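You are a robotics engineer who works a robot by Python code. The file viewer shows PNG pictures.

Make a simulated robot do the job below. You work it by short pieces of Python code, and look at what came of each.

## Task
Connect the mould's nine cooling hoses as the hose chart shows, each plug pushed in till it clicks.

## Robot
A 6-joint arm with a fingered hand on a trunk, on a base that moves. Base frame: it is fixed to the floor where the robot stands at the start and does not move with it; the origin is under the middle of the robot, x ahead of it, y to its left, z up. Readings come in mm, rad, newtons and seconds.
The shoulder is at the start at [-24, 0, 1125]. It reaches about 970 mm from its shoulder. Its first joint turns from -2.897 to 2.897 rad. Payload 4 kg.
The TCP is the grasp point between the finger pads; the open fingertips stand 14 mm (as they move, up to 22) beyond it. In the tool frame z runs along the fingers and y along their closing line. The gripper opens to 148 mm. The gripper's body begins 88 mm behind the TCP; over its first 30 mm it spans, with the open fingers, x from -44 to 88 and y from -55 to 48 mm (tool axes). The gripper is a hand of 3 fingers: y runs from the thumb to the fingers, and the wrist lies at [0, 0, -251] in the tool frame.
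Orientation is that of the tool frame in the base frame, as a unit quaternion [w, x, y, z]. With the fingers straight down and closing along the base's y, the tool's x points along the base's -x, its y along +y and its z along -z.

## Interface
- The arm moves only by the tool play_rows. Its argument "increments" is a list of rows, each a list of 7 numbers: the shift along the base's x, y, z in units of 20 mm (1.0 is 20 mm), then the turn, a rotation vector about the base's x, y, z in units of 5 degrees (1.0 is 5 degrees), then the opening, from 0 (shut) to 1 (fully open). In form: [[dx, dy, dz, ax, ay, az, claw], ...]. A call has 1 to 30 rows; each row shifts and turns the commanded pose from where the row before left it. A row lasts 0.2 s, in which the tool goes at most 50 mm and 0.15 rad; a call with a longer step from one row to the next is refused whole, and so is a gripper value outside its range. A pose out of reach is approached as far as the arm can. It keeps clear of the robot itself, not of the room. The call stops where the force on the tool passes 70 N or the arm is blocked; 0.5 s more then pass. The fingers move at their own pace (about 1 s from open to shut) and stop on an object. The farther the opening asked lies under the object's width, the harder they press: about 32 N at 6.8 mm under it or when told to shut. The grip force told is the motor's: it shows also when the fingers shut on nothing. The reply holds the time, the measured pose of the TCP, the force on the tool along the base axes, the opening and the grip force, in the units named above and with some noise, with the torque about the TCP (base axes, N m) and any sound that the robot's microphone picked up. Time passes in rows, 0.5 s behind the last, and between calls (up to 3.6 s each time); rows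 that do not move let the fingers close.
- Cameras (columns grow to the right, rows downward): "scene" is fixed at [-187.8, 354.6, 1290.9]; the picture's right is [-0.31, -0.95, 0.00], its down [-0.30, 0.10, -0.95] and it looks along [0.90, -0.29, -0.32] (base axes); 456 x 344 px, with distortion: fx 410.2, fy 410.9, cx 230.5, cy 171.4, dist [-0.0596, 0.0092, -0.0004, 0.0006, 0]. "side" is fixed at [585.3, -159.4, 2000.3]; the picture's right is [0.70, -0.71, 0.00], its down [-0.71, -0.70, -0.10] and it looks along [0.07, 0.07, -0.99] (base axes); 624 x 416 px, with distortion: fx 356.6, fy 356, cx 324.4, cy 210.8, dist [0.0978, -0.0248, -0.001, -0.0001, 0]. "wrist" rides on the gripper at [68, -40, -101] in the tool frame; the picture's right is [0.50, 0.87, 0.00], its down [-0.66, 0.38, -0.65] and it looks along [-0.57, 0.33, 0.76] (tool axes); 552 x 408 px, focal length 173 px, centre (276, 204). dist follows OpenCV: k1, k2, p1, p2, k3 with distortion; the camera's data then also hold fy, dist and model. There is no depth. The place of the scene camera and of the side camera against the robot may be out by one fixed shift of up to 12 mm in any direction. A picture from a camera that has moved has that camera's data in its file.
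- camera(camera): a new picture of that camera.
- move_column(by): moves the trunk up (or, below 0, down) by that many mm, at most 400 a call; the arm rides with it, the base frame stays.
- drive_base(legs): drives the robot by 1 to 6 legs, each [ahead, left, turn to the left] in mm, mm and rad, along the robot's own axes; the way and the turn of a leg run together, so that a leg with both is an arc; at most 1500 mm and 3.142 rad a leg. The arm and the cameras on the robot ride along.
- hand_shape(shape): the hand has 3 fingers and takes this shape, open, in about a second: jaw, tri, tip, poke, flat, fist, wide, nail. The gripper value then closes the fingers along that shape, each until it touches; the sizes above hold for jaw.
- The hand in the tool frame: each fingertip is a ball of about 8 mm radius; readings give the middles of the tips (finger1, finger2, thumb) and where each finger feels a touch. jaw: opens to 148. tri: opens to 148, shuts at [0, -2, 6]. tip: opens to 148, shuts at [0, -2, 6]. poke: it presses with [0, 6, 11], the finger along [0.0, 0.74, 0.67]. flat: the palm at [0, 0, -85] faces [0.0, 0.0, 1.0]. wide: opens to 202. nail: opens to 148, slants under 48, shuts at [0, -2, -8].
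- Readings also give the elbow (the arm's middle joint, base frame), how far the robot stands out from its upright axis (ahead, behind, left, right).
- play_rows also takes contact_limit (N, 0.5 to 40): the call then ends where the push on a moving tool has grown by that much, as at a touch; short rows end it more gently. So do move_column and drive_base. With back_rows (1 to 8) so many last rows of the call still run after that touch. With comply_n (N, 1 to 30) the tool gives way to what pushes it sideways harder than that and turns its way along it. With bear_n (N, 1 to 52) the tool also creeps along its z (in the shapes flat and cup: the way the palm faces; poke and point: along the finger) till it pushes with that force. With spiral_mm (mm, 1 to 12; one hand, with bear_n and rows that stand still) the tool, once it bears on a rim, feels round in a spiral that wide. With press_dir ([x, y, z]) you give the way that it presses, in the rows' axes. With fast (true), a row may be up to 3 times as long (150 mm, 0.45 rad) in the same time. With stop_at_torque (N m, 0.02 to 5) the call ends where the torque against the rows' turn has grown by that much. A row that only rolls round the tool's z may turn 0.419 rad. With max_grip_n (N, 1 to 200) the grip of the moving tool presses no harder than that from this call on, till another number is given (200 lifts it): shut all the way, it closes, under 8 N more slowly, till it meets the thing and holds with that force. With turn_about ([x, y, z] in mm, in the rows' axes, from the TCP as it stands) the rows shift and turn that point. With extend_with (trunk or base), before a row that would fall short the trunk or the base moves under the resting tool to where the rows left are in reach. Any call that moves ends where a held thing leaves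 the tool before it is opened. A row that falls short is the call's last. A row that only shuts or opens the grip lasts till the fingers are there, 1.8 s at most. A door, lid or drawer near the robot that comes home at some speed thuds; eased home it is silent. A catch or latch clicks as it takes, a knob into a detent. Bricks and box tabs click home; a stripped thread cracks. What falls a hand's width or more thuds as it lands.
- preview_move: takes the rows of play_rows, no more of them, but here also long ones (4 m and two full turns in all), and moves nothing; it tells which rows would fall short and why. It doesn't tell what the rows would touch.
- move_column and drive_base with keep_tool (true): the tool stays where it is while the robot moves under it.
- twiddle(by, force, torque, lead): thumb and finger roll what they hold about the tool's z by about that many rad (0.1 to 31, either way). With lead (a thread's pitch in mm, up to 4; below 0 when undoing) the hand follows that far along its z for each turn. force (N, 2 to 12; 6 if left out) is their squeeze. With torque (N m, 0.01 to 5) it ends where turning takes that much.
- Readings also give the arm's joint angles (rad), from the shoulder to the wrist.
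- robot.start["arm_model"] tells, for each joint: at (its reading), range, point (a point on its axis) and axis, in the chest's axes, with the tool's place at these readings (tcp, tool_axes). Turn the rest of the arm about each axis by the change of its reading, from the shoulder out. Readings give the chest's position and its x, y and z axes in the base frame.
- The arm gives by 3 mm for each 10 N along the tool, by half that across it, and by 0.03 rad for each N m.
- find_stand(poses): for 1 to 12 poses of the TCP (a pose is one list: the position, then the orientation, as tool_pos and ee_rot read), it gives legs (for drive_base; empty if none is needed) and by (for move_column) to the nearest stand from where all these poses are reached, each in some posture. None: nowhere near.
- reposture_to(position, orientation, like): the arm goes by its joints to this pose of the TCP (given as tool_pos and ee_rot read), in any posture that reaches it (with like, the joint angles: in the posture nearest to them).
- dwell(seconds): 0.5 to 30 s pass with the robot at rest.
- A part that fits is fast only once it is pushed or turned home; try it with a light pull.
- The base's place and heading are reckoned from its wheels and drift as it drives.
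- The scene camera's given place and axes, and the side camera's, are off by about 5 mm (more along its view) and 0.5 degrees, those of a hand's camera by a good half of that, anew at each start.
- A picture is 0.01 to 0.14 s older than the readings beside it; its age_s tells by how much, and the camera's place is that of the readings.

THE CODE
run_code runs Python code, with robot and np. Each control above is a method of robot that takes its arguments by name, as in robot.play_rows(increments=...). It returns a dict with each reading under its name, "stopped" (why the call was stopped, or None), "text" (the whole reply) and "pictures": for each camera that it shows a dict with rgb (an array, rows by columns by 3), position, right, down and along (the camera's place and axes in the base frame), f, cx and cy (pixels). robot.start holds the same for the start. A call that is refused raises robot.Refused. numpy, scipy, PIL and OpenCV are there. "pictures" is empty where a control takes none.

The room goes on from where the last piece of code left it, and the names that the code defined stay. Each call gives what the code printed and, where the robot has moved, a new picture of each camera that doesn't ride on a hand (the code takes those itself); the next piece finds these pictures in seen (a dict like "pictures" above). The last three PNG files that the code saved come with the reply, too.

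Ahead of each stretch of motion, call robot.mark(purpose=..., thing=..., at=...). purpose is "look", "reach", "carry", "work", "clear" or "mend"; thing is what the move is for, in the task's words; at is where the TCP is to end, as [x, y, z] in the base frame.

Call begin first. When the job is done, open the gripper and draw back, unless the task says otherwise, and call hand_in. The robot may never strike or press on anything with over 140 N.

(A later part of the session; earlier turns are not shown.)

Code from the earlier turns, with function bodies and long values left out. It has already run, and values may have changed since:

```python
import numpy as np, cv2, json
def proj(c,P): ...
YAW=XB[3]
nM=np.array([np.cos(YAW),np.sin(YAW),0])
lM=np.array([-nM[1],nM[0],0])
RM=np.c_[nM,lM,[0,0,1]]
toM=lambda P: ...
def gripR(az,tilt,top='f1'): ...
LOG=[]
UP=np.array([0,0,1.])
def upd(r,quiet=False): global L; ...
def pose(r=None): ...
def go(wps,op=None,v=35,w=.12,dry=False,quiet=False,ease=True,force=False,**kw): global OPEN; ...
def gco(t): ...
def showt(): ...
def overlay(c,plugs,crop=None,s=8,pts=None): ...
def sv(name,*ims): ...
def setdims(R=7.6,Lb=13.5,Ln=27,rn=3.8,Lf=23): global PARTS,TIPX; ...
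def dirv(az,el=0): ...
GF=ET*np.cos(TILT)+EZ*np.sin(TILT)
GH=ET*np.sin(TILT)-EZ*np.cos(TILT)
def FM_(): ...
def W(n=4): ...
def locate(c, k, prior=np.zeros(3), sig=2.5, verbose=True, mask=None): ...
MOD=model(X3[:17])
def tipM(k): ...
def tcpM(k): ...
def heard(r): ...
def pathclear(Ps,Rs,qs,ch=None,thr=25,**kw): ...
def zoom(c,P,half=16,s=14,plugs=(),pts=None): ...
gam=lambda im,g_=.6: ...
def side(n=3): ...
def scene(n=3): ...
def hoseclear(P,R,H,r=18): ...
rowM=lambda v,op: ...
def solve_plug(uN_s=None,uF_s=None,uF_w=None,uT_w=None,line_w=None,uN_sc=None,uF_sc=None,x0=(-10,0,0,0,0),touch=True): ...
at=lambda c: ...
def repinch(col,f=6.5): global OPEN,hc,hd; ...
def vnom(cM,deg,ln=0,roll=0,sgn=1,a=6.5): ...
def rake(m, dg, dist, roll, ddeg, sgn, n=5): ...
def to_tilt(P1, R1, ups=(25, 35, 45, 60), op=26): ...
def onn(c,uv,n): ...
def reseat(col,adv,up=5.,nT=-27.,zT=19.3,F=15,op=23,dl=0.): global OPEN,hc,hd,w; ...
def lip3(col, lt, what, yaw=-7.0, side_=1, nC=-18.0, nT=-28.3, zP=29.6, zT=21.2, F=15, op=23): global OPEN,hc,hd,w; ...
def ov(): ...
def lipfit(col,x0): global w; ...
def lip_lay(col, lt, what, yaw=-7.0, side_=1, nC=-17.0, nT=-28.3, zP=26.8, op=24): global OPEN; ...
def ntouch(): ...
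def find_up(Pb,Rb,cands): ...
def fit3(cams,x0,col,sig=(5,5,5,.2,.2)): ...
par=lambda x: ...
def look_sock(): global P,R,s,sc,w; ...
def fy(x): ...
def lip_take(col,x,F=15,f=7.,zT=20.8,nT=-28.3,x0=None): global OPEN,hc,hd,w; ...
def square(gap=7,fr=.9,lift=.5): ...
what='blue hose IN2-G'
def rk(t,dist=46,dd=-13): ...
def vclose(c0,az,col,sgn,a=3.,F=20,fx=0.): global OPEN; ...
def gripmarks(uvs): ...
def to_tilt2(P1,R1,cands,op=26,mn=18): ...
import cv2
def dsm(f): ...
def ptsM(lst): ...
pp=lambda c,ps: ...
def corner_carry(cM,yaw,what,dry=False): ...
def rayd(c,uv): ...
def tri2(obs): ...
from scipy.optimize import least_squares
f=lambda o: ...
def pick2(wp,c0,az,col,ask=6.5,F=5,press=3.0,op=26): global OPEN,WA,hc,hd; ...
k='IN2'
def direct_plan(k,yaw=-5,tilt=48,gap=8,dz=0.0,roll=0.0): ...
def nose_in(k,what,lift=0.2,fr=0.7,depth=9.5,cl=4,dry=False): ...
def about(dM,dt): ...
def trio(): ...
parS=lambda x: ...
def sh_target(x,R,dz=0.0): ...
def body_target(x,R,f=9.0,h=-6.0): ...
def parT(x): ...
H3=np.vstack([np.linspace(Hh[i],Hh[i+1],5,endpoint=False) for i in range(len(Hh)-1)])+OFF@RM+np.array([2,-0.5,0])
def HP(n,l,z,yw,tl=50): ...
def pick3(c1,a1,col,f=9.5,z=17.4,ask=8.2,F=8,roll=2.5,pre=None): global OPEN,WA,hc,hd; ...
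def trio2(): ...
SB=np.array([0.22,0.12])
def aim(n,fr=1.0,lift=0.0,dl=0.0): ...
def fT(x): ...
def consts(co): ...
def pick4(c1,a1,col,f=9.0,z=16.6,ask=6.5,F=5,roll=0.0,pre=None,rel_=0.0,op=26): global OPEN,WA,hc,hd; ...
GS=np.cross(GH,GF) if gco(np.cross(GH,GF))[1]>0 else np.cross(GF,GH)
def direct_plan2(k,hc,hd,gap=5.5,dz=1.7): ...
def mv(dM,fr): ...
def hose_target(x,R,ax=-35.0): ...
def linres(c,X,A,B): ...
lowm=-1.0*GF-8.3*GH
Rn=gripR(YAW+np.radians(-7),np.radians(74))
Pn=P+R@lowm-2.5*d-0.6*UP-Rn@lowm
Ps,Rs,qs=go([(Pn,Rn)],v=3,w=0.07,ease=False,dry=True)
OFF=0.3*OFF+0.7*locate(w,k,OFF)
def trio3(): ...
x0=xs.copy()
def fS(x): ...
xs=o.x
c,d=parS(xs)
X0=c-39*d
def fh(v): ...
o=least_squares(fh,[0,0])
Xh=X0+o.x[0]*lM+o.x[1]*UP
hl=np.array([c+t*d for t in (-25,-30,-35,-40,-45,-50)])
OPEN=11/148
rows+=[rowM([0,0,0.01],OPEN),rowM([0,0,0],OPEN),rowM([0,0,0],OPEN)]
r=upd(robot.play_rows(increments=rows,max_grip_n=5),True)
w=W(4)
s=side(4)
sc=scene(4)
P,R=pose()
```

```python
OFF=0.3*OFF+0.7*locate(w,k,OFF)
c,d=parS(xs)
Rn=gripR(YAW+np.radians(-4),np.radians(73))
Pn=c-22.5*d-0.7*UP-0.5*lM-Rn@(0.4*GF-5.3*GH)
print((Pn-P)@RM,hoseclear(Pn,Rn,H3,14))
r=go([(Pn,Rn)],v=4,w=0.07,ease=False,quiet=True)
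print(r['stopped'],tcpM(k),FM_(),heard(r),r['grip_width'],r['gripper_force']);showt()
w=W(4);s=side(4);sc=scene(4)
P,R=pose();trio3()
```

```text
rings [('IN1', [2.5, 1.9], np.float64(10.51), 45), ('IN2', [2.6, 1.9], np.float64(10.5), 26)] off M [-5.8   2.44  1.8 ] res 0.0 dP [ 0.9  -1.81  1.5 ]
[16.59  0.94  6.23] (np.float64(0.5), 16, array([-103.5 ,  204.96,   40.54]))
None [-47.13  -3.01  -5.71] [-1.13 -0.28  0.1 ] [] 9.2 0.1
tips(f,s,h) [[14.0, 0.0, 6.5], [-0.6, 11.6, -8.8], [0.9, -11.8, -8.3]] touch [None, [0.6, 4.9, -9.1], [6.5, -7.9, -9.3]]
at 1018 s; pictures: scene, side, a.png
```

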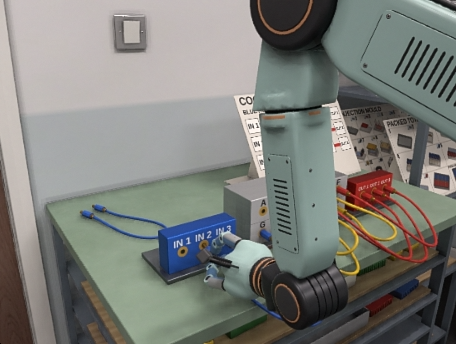

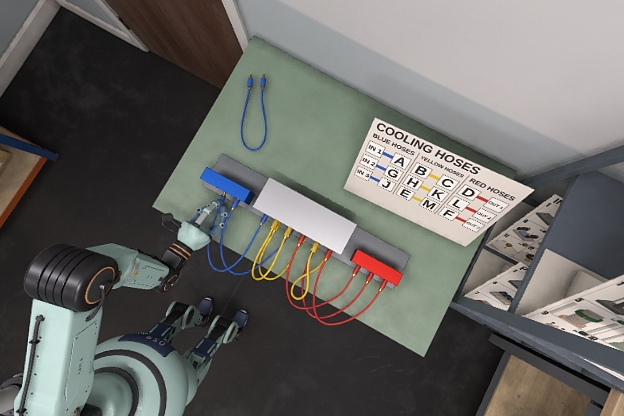

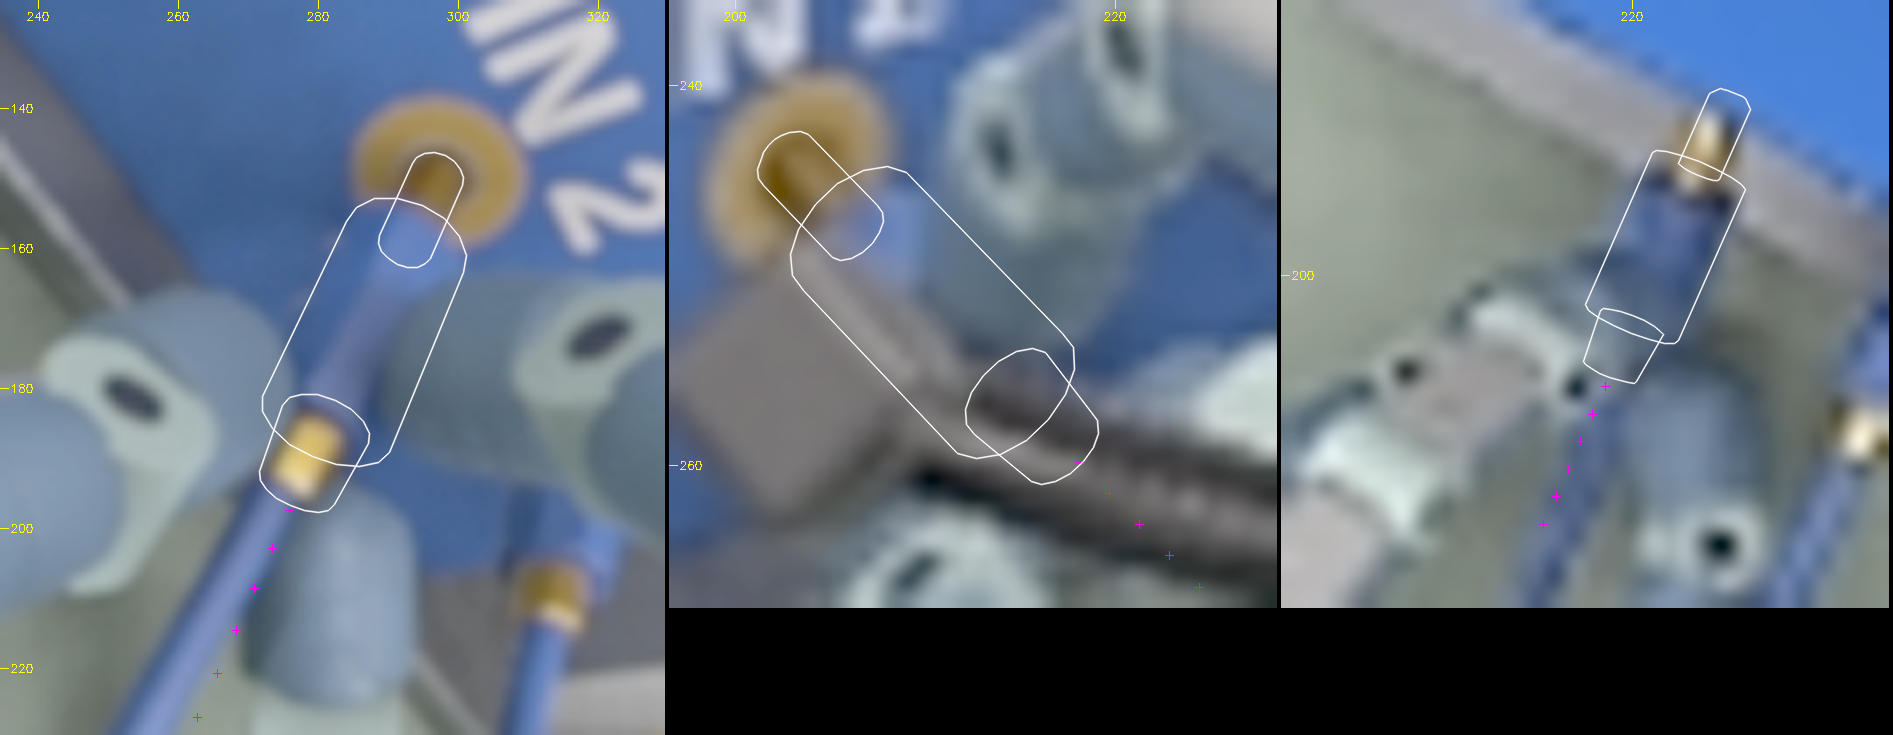

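```python
OFF=0.3*OFF+0.7*locate(w,k,OFF)
sv('a.png',gam(overlay(w,[],(250,160,305,235),10),0.55),gam(zoom(s,MOD[k]-50*nM,13,28),0.7))
def fS(x):
    c,d=parS(x);fe=c-17.5*d;X=c-32*d-0.4*UP-0.4*lM
    return np.r_[(proj(w,fe)[0]-(278.4,189.2))/0.6,linres(w,X+0*OFF,(274.5,197.5),(262.5,217))/0.7,linres(s,X-OFF,(218.7+.25,208.3),(215.2+.25,217))/0.4,linres(s,c+8*d-OFF,(222.1+.25,196.5),(221+.25,199))/0.4,(x-xs)/np.array([2,0.08,0.1])]
o=least_squares(fS,xs);x2=o.x;print(x2[0],np.degrees(x2[1:]),o.fun.round(1),np.degrees(np.sqrt(np.diag(np.linalg.inv(o.jac.T@o.jac))))[1:])
c,d=parS(x2)
print('ferrule in hand',gco(R.T@(c-18*d-P)),gco(R.T@(c-22*d-P)),gco(R.T@d))
for i in range(3):
    r=upd(robot.camera(camera='wrist'),True);showt()
```

```text
rings [('IN1', [2.6, 2.5], np.float64(10.45), 45), ('IN2', [2.9, 2.7], np.float64(10.46), 29)] off M [-5.07  2.45  2.31] res 0.2 dP [-0.08 -2.92  1.03]
3.1893249644455848 [ 4.65 16.  ] [-0.6 -0.3 -0.6  0.6 -1.4  0.2  0.4  0.7] [0.91 1.01]
ferrule in hand [ 4.38 -0.34 -7.97] [ 0.45  0.25 -7.49] [ 0.98 -0.15 -0.12]
Traceback (most recent call last):
  File "code446", line 10, in <module>
    r=upd(robot.camera(camera='wrist'),True);showt()
                                             ~~~~~^^
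  File "code16", line 5, in showt
    print('tips(f,s,h)',[gco(t).round(1).tolist() for t in L['fingertips']],'touch',[gco(t).round(1).tolist() if t is not None and not isinstance(t,str) else None for t in L.get('touch',[])])
                                                           ~^^^^^^^^^^^^^^
KeyError: 'fingertips'
at 1018 s; pictures: a.png
```

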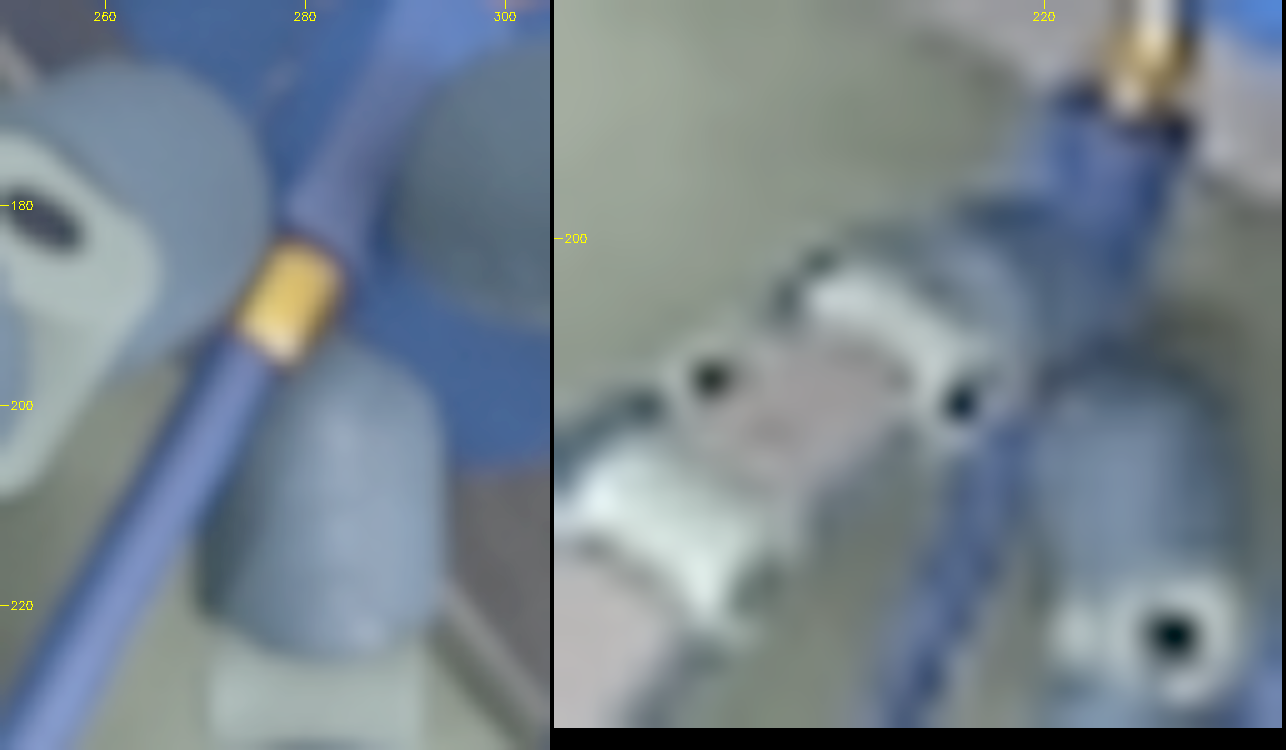

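```python
L=[x for x in LOG if 'fingertips' in x][-1]
print(L['time']);dsm(upd);dsm(pose)
xs=x2.copy();c,d=parS(xs)
Rn=R
Xh=c-35.5*d-0.5*UP-0.5*lM
Pn=Xh-Rn@(0.4*GF-5.2*GH)
dm=(Pn-P)@RM;print(dm,gco(R.T@(Pn-P)),toM(P),toM(pose()[0]))
```

```text
1018.3
make_cell:skip 
7: 
9: r =>L LOG .append r .items call0 get_iter k v swap map0 swap get_iter for_iter:to L3 unpack_sequence =>k, v k 'pictures' bool(!=) pop_jump_if_true:to L2 jump_backward:to L1 k, v map_add jump_backward:to L1 end_for pop_top swap =>v =>k call1 pop_top 
10: quiet to_bool pop_jump_if_true:to L4 
11: ('elbow', 'trunk travel', 'stands out', 'chest', 'shape', 'robot x', 'ee_rot', 'time') =>skip 
12: print ' | ' .join skip tuple1 <code object <genexpr> at 0x7f8211d7d8f0, file "code8", line 12> make_function set_function_attribute:closure r 'text' [] .split '\n' call1 get_iter call0 call1 call1 pop_top 
13: r return_value swap pop_top 
9: swap =>v =>k reraise

14: 
15: r copy to_bool pop_jump_if_true:to L1 pop_top L =>r np .array r 'tool_pos' [] float call2 Rq r 'ee_rot' [] call1 tuple2 return_value
[-12.01  -1.87  -6.31] [-13.37   2.72  -1.15] [-52.68 255.86  43.43] [-52.68 255.86  43.43]
at 1018 s; pictures: none, as the robot has not moved
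```

```python
dd=Pn-P
rows=[rowM(dm*0.35+np.array([0,0,0.6]),OPEN),rowM(dm*0.35,OPEN),rowM(dm*0.3-np.array([0,0,0.6]),OPEN)]
r=upd(robot.play_rows(increments=rows),True)
print(r['stopped'],tcpM(k),FM_(),heard(r),r['grip_width'],r['gripper_force']);showt()
w=W(4);s=side(4);sc=scene(4)
OFF=0.3*OFF+0.7*locate(w,k,OFF)
P,R=pose();c,d=parS(xs);hl=np.array([c+t*d for t in (-25,-30,-35,-40,-45,-50)]);trio3()
print('hose in hand',gco(R.T@(c-35.5*d-0.5*UP-0.5*lM-P)))
sv('b.png',cv2.resize(w['rgb'],None,fx=1.6,fy=1.6,interpolation=cv2.INTER_CUBIC),gam(zoom(sc,MOD[k]-130*nM-20*UP,70,6),0.7))
```

```text
None [-59.55  -3.87 -12.96] [ 0.19 -0.06 -1.2 ] [] 12.3 0.0
tips(f,s,h) [[14.2, -0.5, 6.9], [-0.6, 11.6, -8.8], [0.0, -12.1, -9.3]] touch []
rings [('IN1', [3.5, 1.2], np.float64(10.46), 45), ('IN2', [3.7, 1.3], np.float64(10.5), 43)] off M [-4.74  3.43  1.12] res 0.2 dP [-0.43 -2.34  2.8 ]
hose in hand [ 0.6   0.37 -5.42]
at 1019 s; pictures: scene, side, a.png, b.png
```

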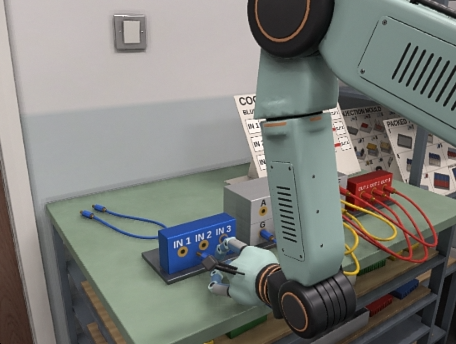

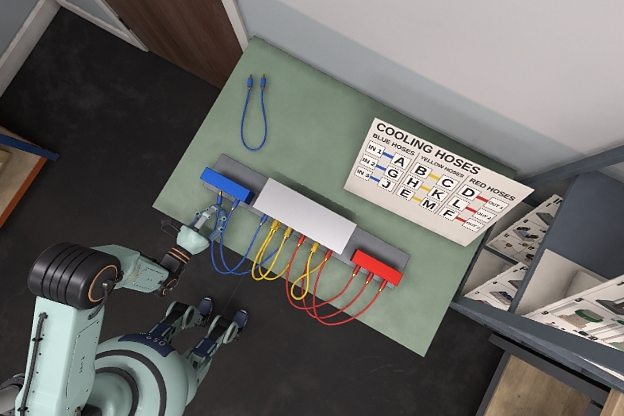

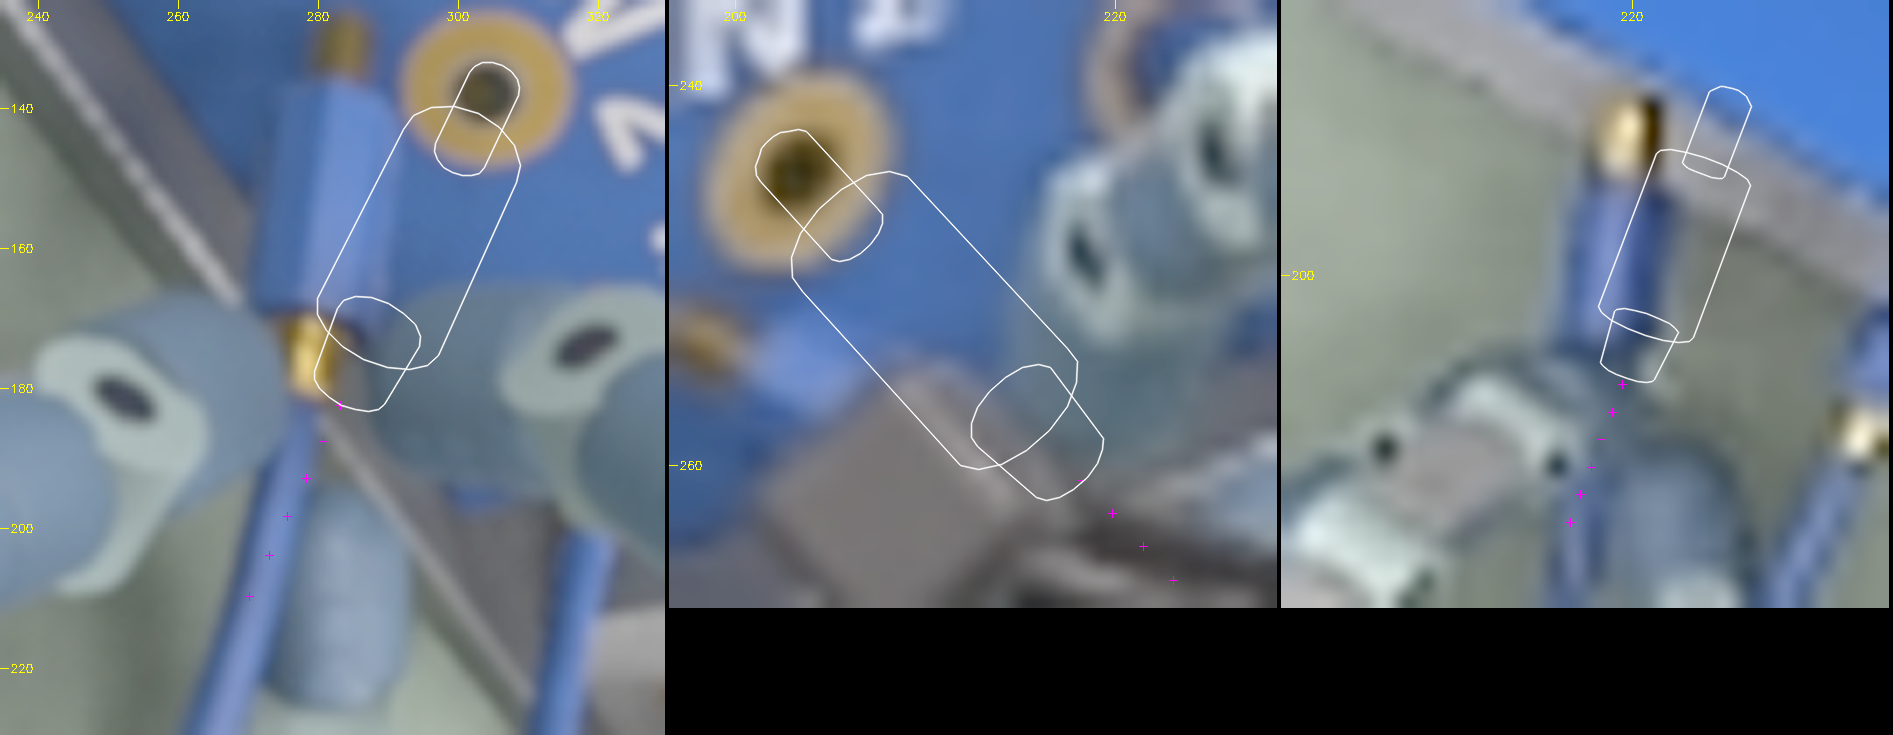

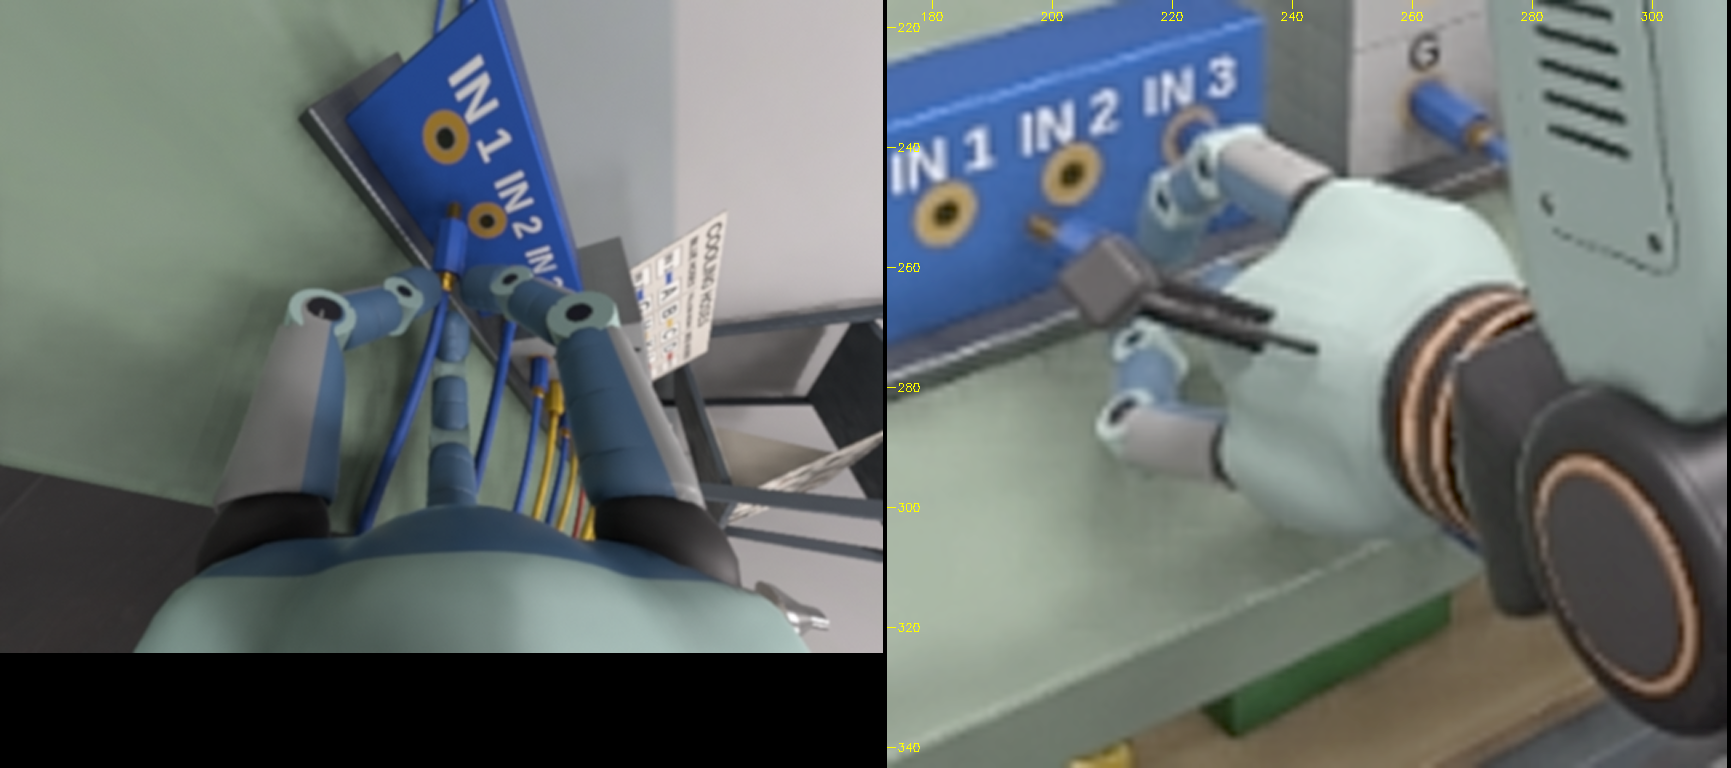

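```python
hc,hd=solve_plug(uN_s=np.array((219.7,192.6))+SB,uF_w=(279.3,175.0),uT_w=(283.5,130.0),uN_sc=(198.6,253.6),x0=(-4,18,-14,0.45,0.15),touch=False)
P,R=pose();c,d=P+R@hc,R@hd
hl=np.array([c+t*d for t in (-25,-30,-35,-40,-45,-50)]);trio3()
for t in (-13.5,-18,-22.5,-30,-35,-40): print(t,gco(hc+t*hd))
showt()
```

```text
tip [ -4.3  16.8 -10.4] yaw,pitch [16.9  2.9] res [ 0.2 -0.8  0.2 -0.3  1.1 -1.5  2.1  1.3] sd [0.6 0.5 0.5]
in hand [ 26.3 -15.5 -10.7] [ 0.88 -0.36 -0.32]
-13.5 [ 14.43 -10.64  -6.38]
-18 [10.48 -9.02 -4.95]
-22.5 [ 6.54 -7.4  -3.51]
-30 [-0.04 -4.71 -1.12]
-35 [-4.43 -2.91  0.47]
-40 [-8.81 -1.11  2.06]
tips(f,s,h) [[14.2, -0.5, 6.9], [-0.6, 11.6, -8.8], [0.0, -12.1, -9.3]] touch []
at 1019 s; pictures: a.png
```

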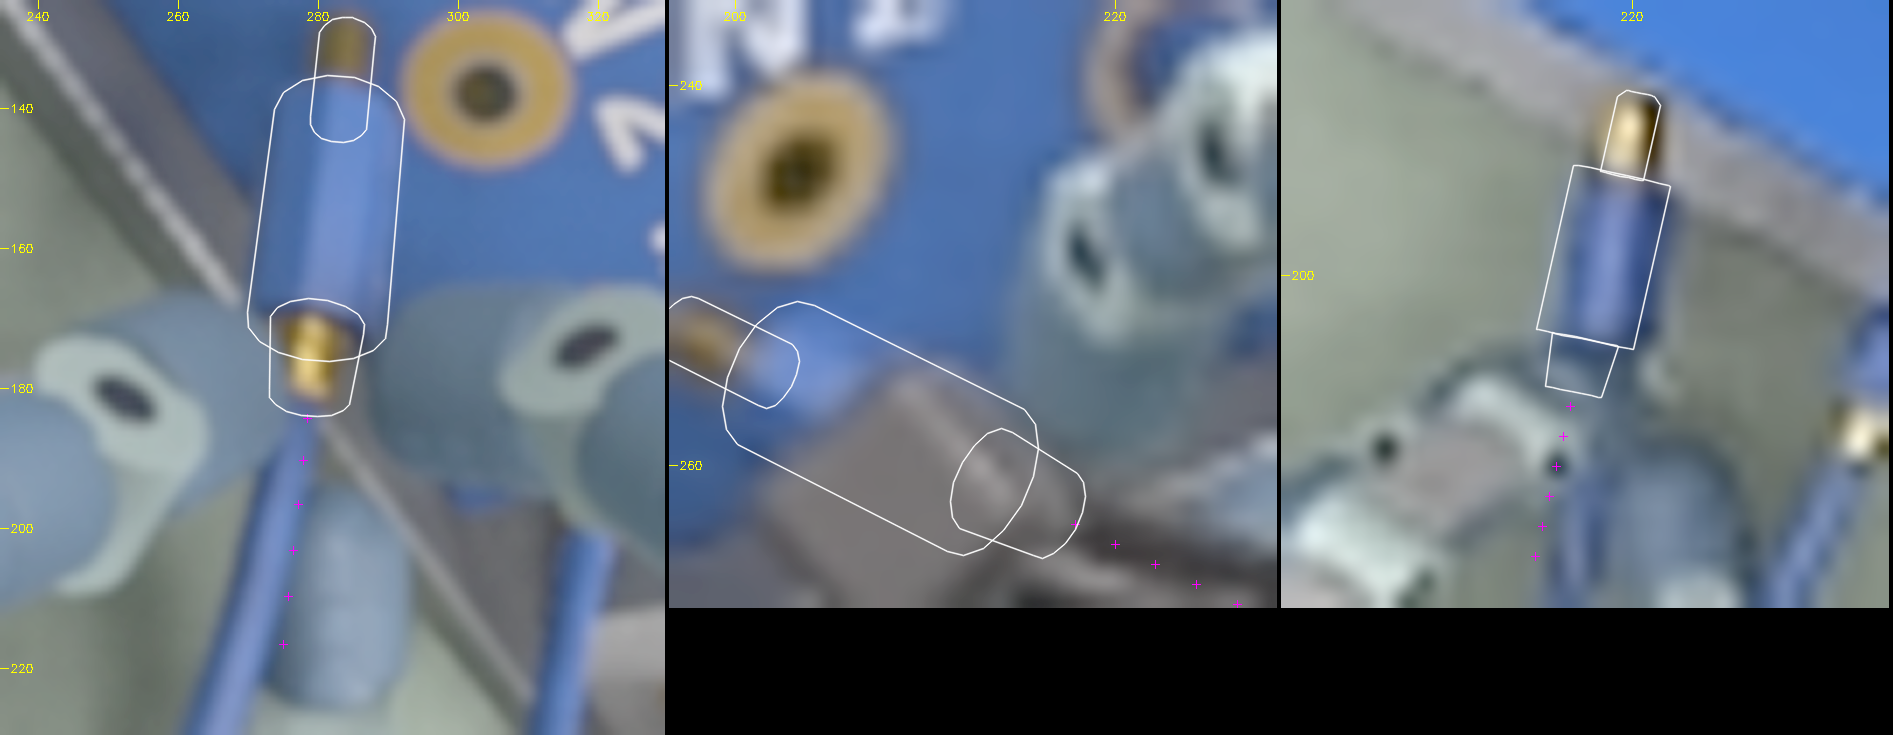

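```python
w=W(5);s=side(6);sc=scene(5)
OFF=0.3*OFF+0.7*locate(w,k,OFF)
def parF(x):
    d=dirv(YAW+x[3],x[4]);return MOD[k]+RM@np.array(x[:3])-TIPX*d,d
def fF(x):
    c,d=parF(x)
    return np.r_[(proj(w,c+OFF-17*d)[0]-(279.3,175.3))/0.6,(proj(w,c+OFF+TIPX*d)[0]-(283.5,130.3))/0.8,(proj(s,c+20.8*d)[0]-np.array((219.7,192.6))-SB)/0.3,linres(s,c-8*d,(219.35+.25,197),(219.0+.25,203))/0.3,(proj(sc,c+20.8*d)[0]-(198.6,253.6))/0.4]
o=least_squares(fF,[-4,17,-10,0.4,0.1]);print(o.x[:3].round(1),np.degrees(o.x[3:]),o.fun.round(1))
c,d=parF(o.x);c=c+OFF
for t in (-13.5,-18,-22.5,-30,-35): print(t,gco(R.T@(c+t*d-P)))
for f_ in (3,-3,-10):
    def fh(v):
        X=P+R@(f_*GF+v[0]*GS+v[1]*GH)
        A,B=((278.5,183),(274.2,203)) if f_>-5 else ((274.2,203),(268.5,220))
        return [linres(w,X,A,B)/0.5,linres(s,X-OFF,(217.5+.25,210.5),(217+.25,217))/0.35]
    o=least_squares(fh,[0,-5]);print(f_,o.x.round(1),np.sqrt(np.diag(np.linalg.inv(o.jac.T@o.jac))).round(1))
hl=np.array([c+t*d for t in (-25,-30,-35,-40,-45,-50)])
tp_=np.array([P+R@np.array(t) for t in L['fingertips']])
sv('a.png',gam(overlay(w,[],(250,155,305,235),11,proj(w,tp_)),0.55),gam(zoom(s,P-OFF,13,34,pts=proj(s,tp_-OFF)),0.6))
```

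```text
rings [('IN1', [3.4, 1.1], np.float64(10.49), 45), ('IN2', [3.5, 1.2], np.float64(10.52), 43)] off M [-4.67  3.4   1.11] res 0.2 dP [-0.43 -2.34  2.8 ]
[ -3.3  16.6 -11.2] [20.08  4.12] [ 0.1  0.8  0.  -2.   1.5 -1.2  1.4  1.7  0.9]
-13.5 [15.6  -8.65 -8.9 ]
-18 [11.71 -6.8  -7.6 ]
-22.5 [ 7.81 -4.96 -6.3 ]
-30 [ 1.33 -1.89 -4.12]
-35 [-3.    0.16 -2.67]
3 [-2.9 -5.5] [0.8 0.9]
-3 [-0.1 -4.7] [0.8 0.9]
-10 [ 3.1 -4.1] [0.8 0.9]
at 1019 s; pictures: a.png
```

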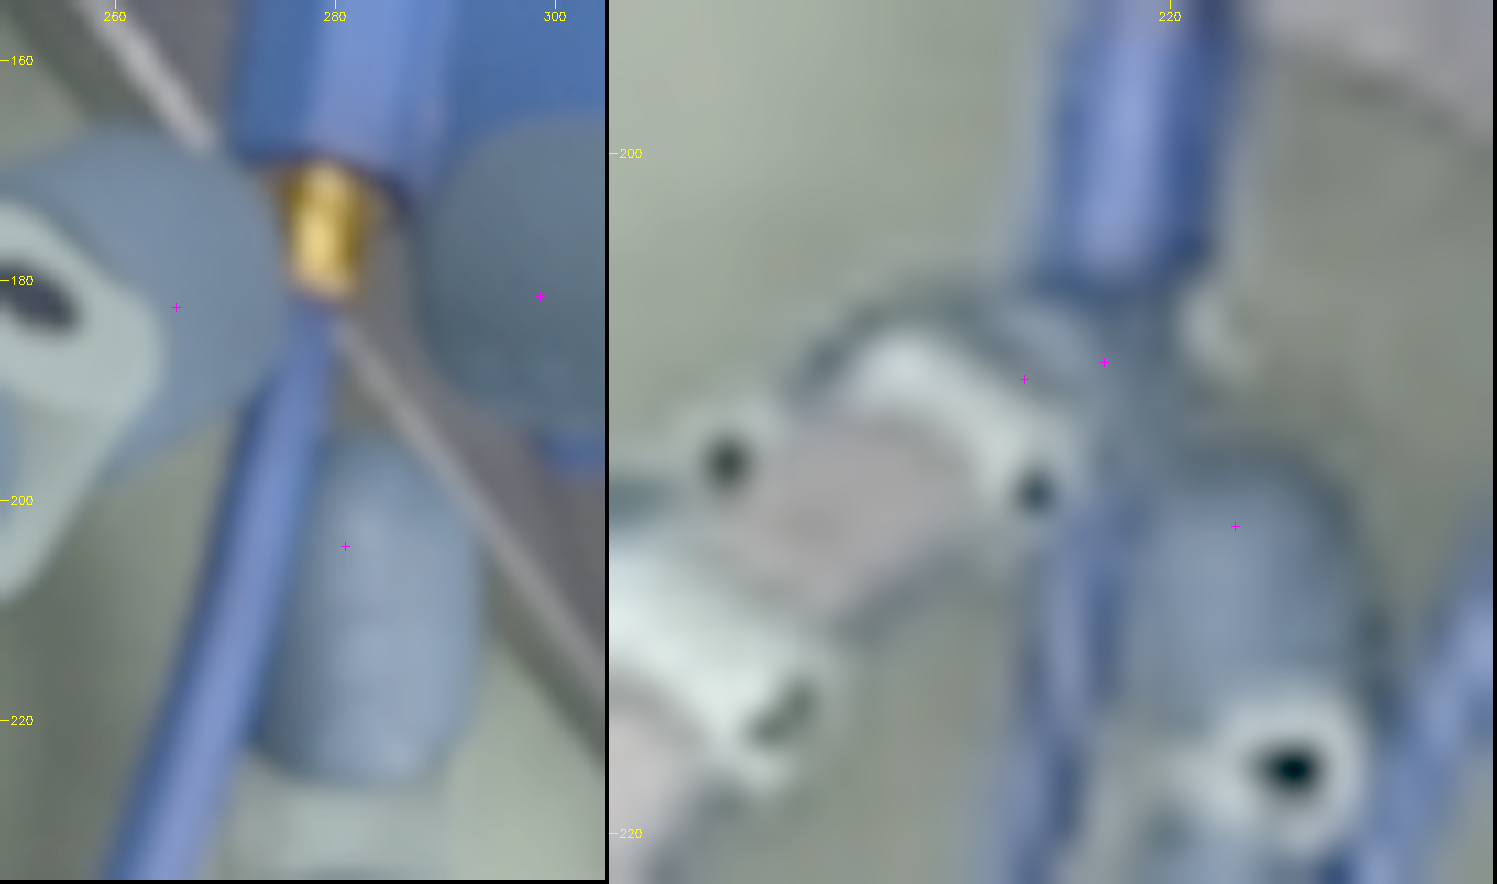

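```python
robot.mark(purpose='mend',thing=what+', firm grip on the hose just behind the plug',at=list(map(float,P)))
OPEN=0.0
r=upd(robot.play_rows(increments=[rowM([0,0,0],0),rowM([0,0,0],0)],max_grip_n=7.5),True)
print(r['stopped'],tcpM(k),FM_(),heard(r),r['grip_width'],r['gripper_force']);showt()
w=W(4);s=side(5);sc=scene(4)
OFF=0.3*OFF+0.7*locate(w,k,OFF)
P,R=pose()
def trio4(): sv('a.png',gam(overlay(w,[],(245,120,330,225),7),0.55),gam(zoom(sc,MOD[k]-25*nM+5*lM-8*UP,17,18),0.6),gam(zoom(s,MOD[k]-35*nM+3*lM,16,20),0.7))
trio4()
```

```text
None [-60.65  -5.14 -11.61] [-1.06 -0.15 -0.26] [] 0.0 4.8
tips(f,s,h) [[7.8, 0.1, -0.5], [1.7, 12.3, -9.5], [2.4, -9.3, -8.7]] touch [[11.6, -1.8, -6.6], None, [9.0, -4.5, -9.7]]
rings [('IN1', [3.3, 1.0], np.float64(10.51), 45), ('IN2', [3.4, 1.2], np.float64(10.52), 43)] off M [-4.62  3.32  1.13] res 0.2 dP [-0.41 -2.3   2.83]
at 1021 s; pictures: scene, side, a.png
```

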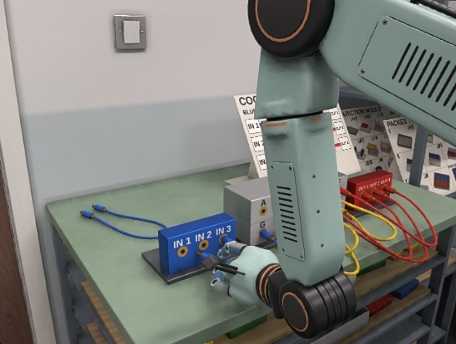

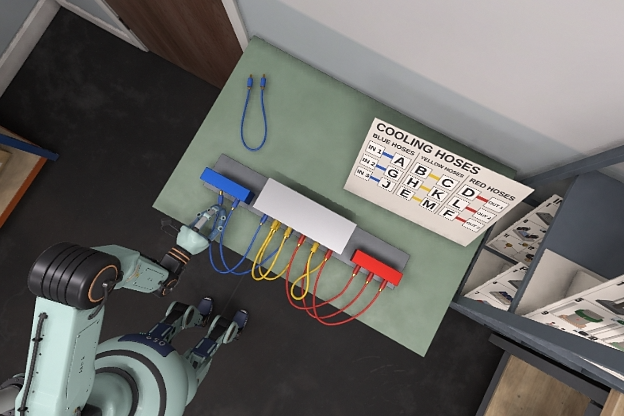

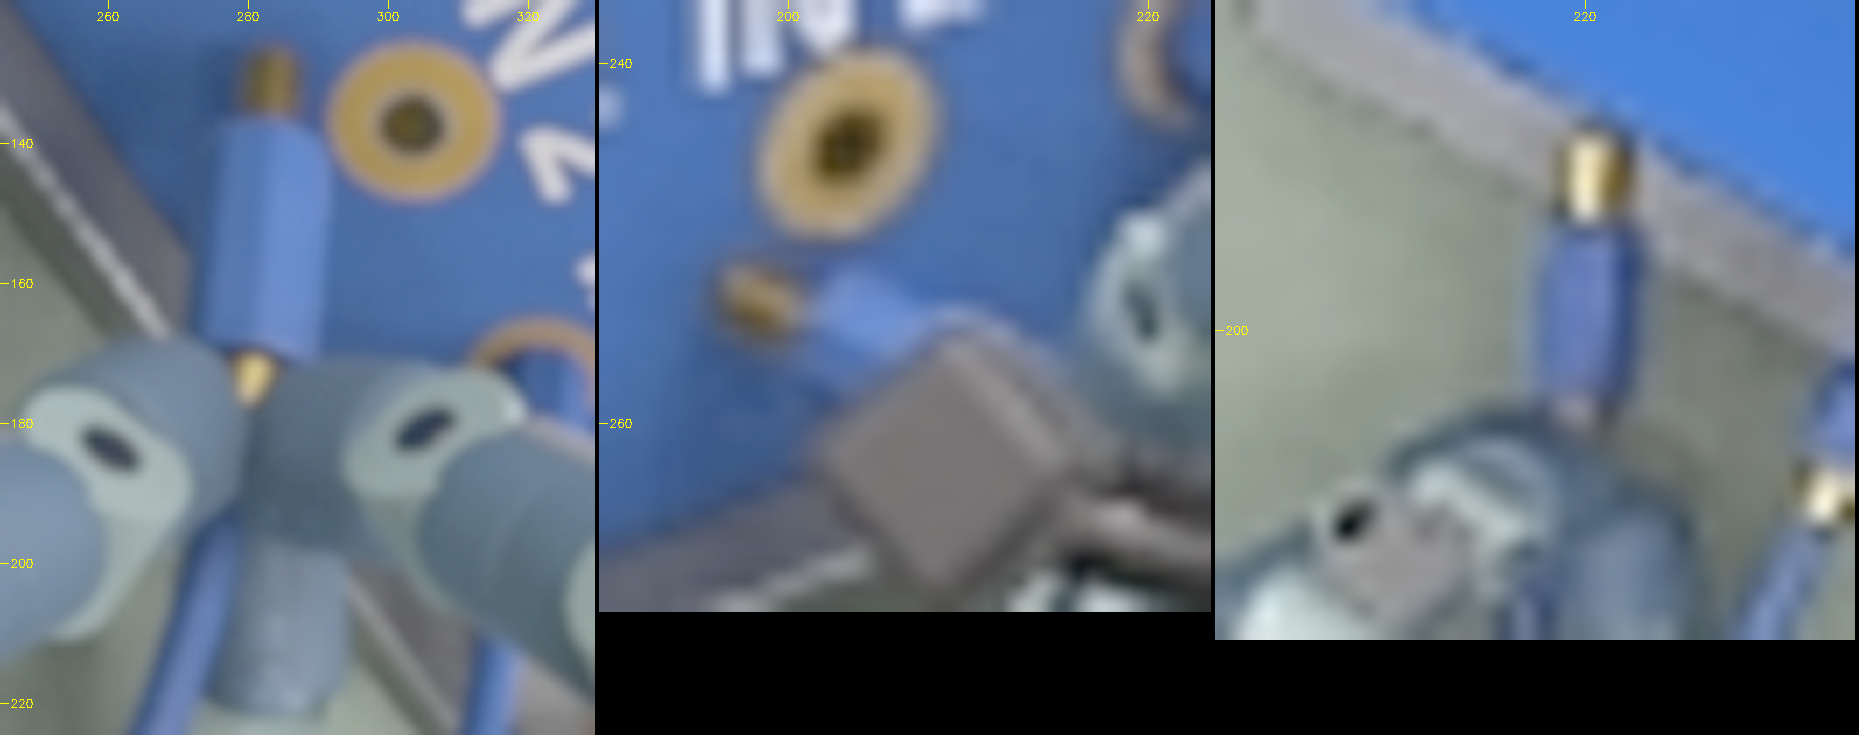

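```python
r=upd(robot.dwell(seconds=0.5),True)
print(tcpM(k),FM_(),r['grip_width'],r['gripper_force'],r['fingertips']);showt()
w=W(4);s=side(5);sc=scene(4)
P,R=pose()
def fit_air(uF,uT,uNs,line_s,uNsc,x0,uFs=None):
    def fF(x):
        c,d=parF(x);o=[]
        if uF is not None: o+=list((proj(w,c+OFF-17*d)[0]-uF)/0.7)
        o+=list((proj(w,c+OFF+TIPX*d)[0]-uT)/0.8)
        o+=list((proj(s,c+20.8*d)[0]-np.array(uNs)-SB)/0.3)
        if line_s is not None: o.append(linres(s,c-10*d,np.array(line_s[0])+SB,np.array(line_s[1])+SB)/0.25)
        if uFs is not None: o+=list((proj(s,c-18*d)[0]-np.array(uFs)-SB)/0.35)
        if uNsc is not None: o+=list((proj(sc,c+20.8*d)[0]-uNsc)/0.45)
        return np.r_[o,(np.array(x)-x0)/np.array([10,10,10,.4,.4])]
    o=least_squares(fF,x0);print('tip',o.x[:3].round(1),'yaw,pitch',np.degrees(o.x[3:]).round(1),o.fun[:-5].round(1))
    c,d=parF(o.x);c=c+OFF;P,R=pose()
    h_,d_=R.T@(c-P),R.T@d;print('in hand',gco(h_).round(1),gco(d_).round(2),'ferrule',gco(h_-18*d_).round(1))
    return h_,d_
hc,hd=fit_air((280.8,174),(283.8,128.6),(220.3,192.3),((220.1,196),(219.9,203)),(198.4,253.2),np.array([-3,16,-11,0.4,0.1]))
c,d=P+R@hc,R@hd;hl=np.array([c+t*d for t in (-25,-30,-35,-40,-45,-50)]);trio3()
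tp_=np.array([P+R@np.array(t) for t in L['fingertips']])
sv('b.png',gam(overlay(w,[],(240,155,325,290),6,proj(w,tp_)),0.55),gam(zoom(s,P-OFF-20*nM,20,20,pts=proj(s,tp_-OFF)),0.6))
```

```text
[-60.71  -5.04 -11.66] [-1.43  0.04  0.  ] 0.0 4.5 [[4.4, 4.4, 6.8], [-9.9, 6.6, 8.4], [0.4, -8.5, 7.9]]
tips(f,s,h) [[9.1, 1.6, 0.2], [3.0, 10.7, -9.4], [3.5, -7.6, -8.1]] touch [[13.8, -1.8, -6.1], None, [8.6, -5.3, -8.8]]
tip [ -1.3  16.4 -11.2] yaw,pitch [23.1  4.4] [ 0.1  1.4 -0.1 -1.4  1.2 -1.9  1.2  1.3  0.6]
in hand [ 30.  -13.  -14.6] [ 0.85 -0.45 -0.28] ferrule [14.7 -4.8 -9.6]
at 1021 s; pictures: scene, side, a.png, b.png
```

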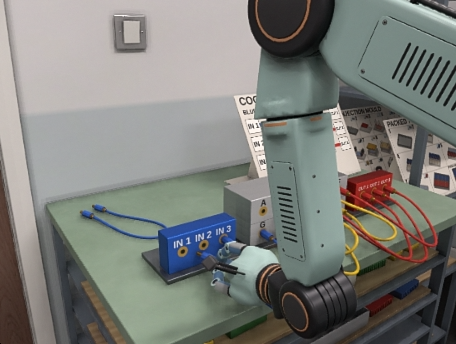

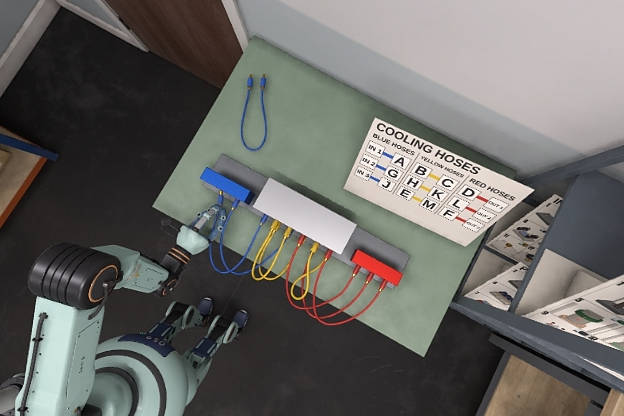

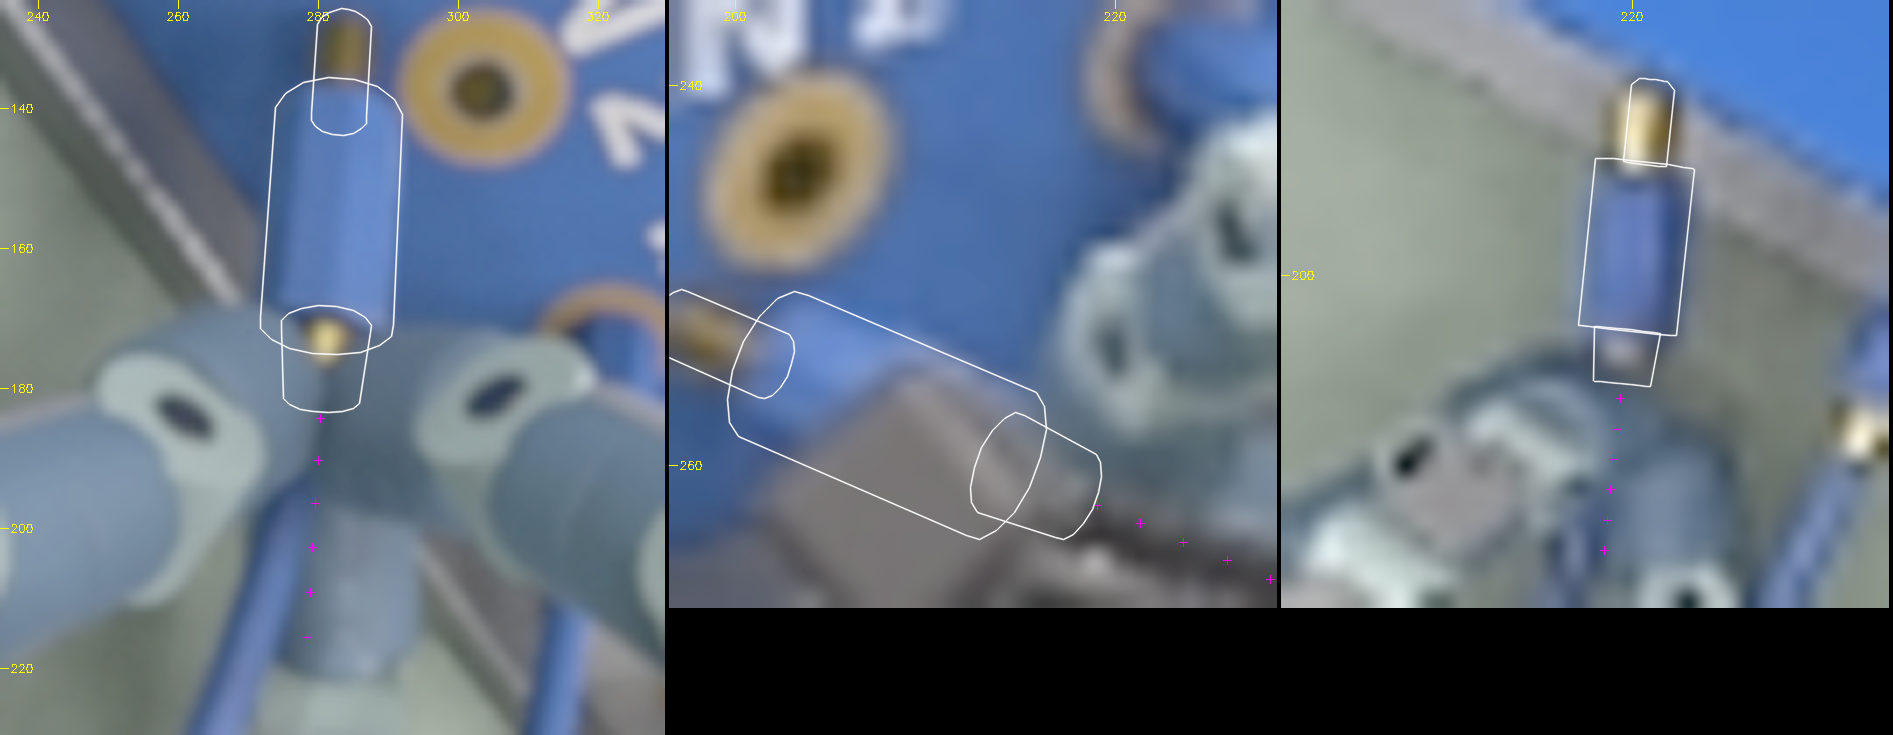

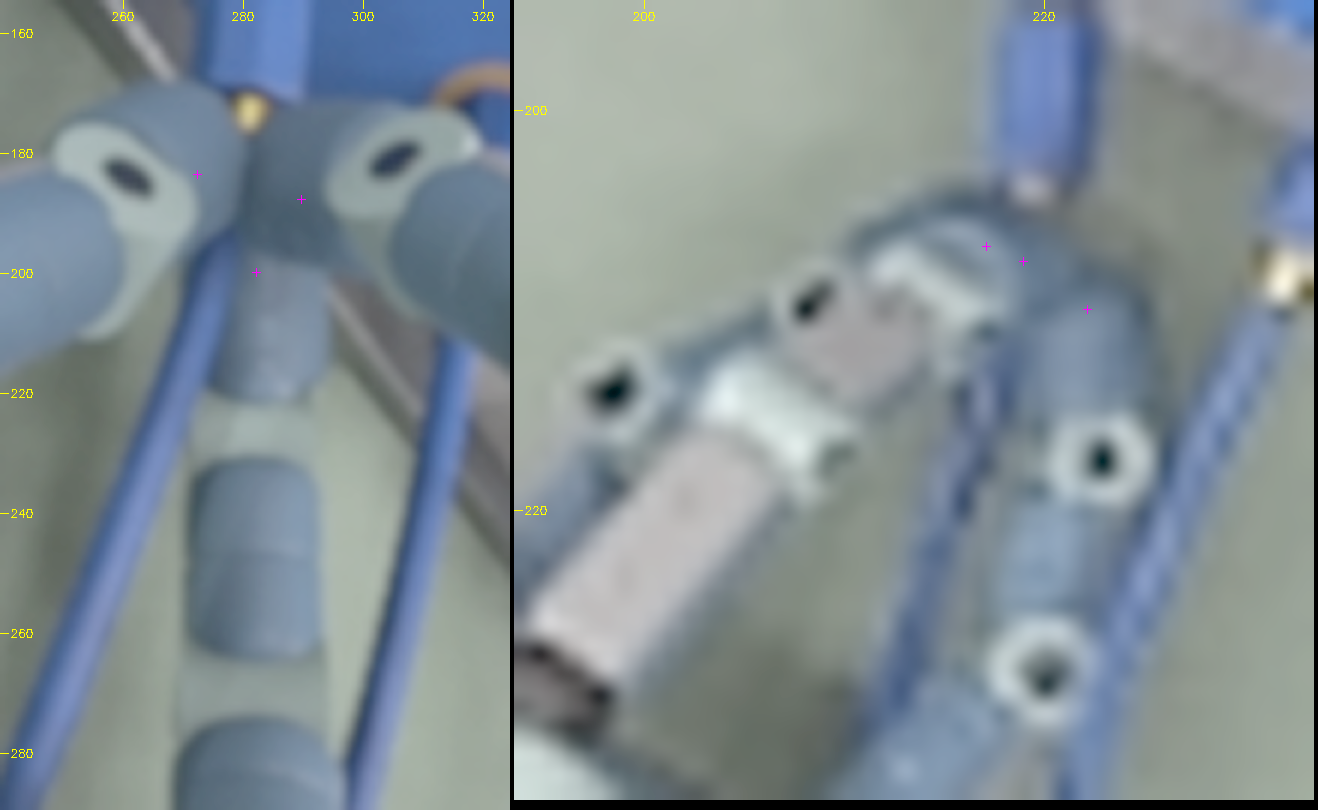

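```python
Vh=7*GF-7.5*GH
Vw=P+R@Vh;print('V',(Vw-MOD[k]-OFF)@RM)
def poseV(v,yw,tl):
    Rn=gripR(YAW+np.radians(yw),np.radians(tl));return (MOD[k]+OFF+RM@np.array(v,float)-Rn@Vh,Rn)
v0=(Vw-MOD[k]-OFF)@RM
wp=[poseV(v0+[-7,0,1],-6,73),poseV([-64,-3,-6],-17,72)]
Ps,Rs,qs=go(wp,v=5,w=0.08,ease=False,dry=True);pathclear(Ps,Rs,qs,r=9,thr=20)
robot.mark(purpose='carry',thing=what+', plug to IN2',at=list(map(float,wp[-1][0])))
r=go(wp,v=5,w=0.08,ease=False,quiet=True)
print(r['stopped'],tcpM(k),FM_(),r['grip_width'],r['gripper_force']);showt()
w=W(4);s=side(5);sc=scene(4)
OFF=0.3*OFF+0.7*locate(w,k,OFF)
P,R=pose();print(tipM(k),(R@hd)@RM)
trio4()
```

```text
V [-51.35  -5.71 -15.81]
rows 4 ikerr 0.0000 margin 0.25 maxstep 0.13 minJ6 1.40 qend [-0.19  0.94  2.29  0.63 -1.4   1.14]
clear {'table': (13.4, 'sph26', 'row0')}
None [-73.57  -0.27  -1.86] [-0.38  0.12  0.6 ] 0.0 4.9
tips(f,s,h) [[8.1, 0.9, -0.5], [3.6, 10.0, -9.0], [3.5, -7.6, -8.1]] touch []
rings [('IN1', [2.2, 1.7], np.float64(10.53), 45), ('IN2', [2.1, 1.8], np.float64(10.6), 43)] off M [-4.98  2.35  1.98] res 0.3 dP [ 0.71 -0.93  1.32]
[-10.67   7.85  -3.17] [0.98 0.17 0.06]
at 1022 s; pictures: scene, side, a.png
```

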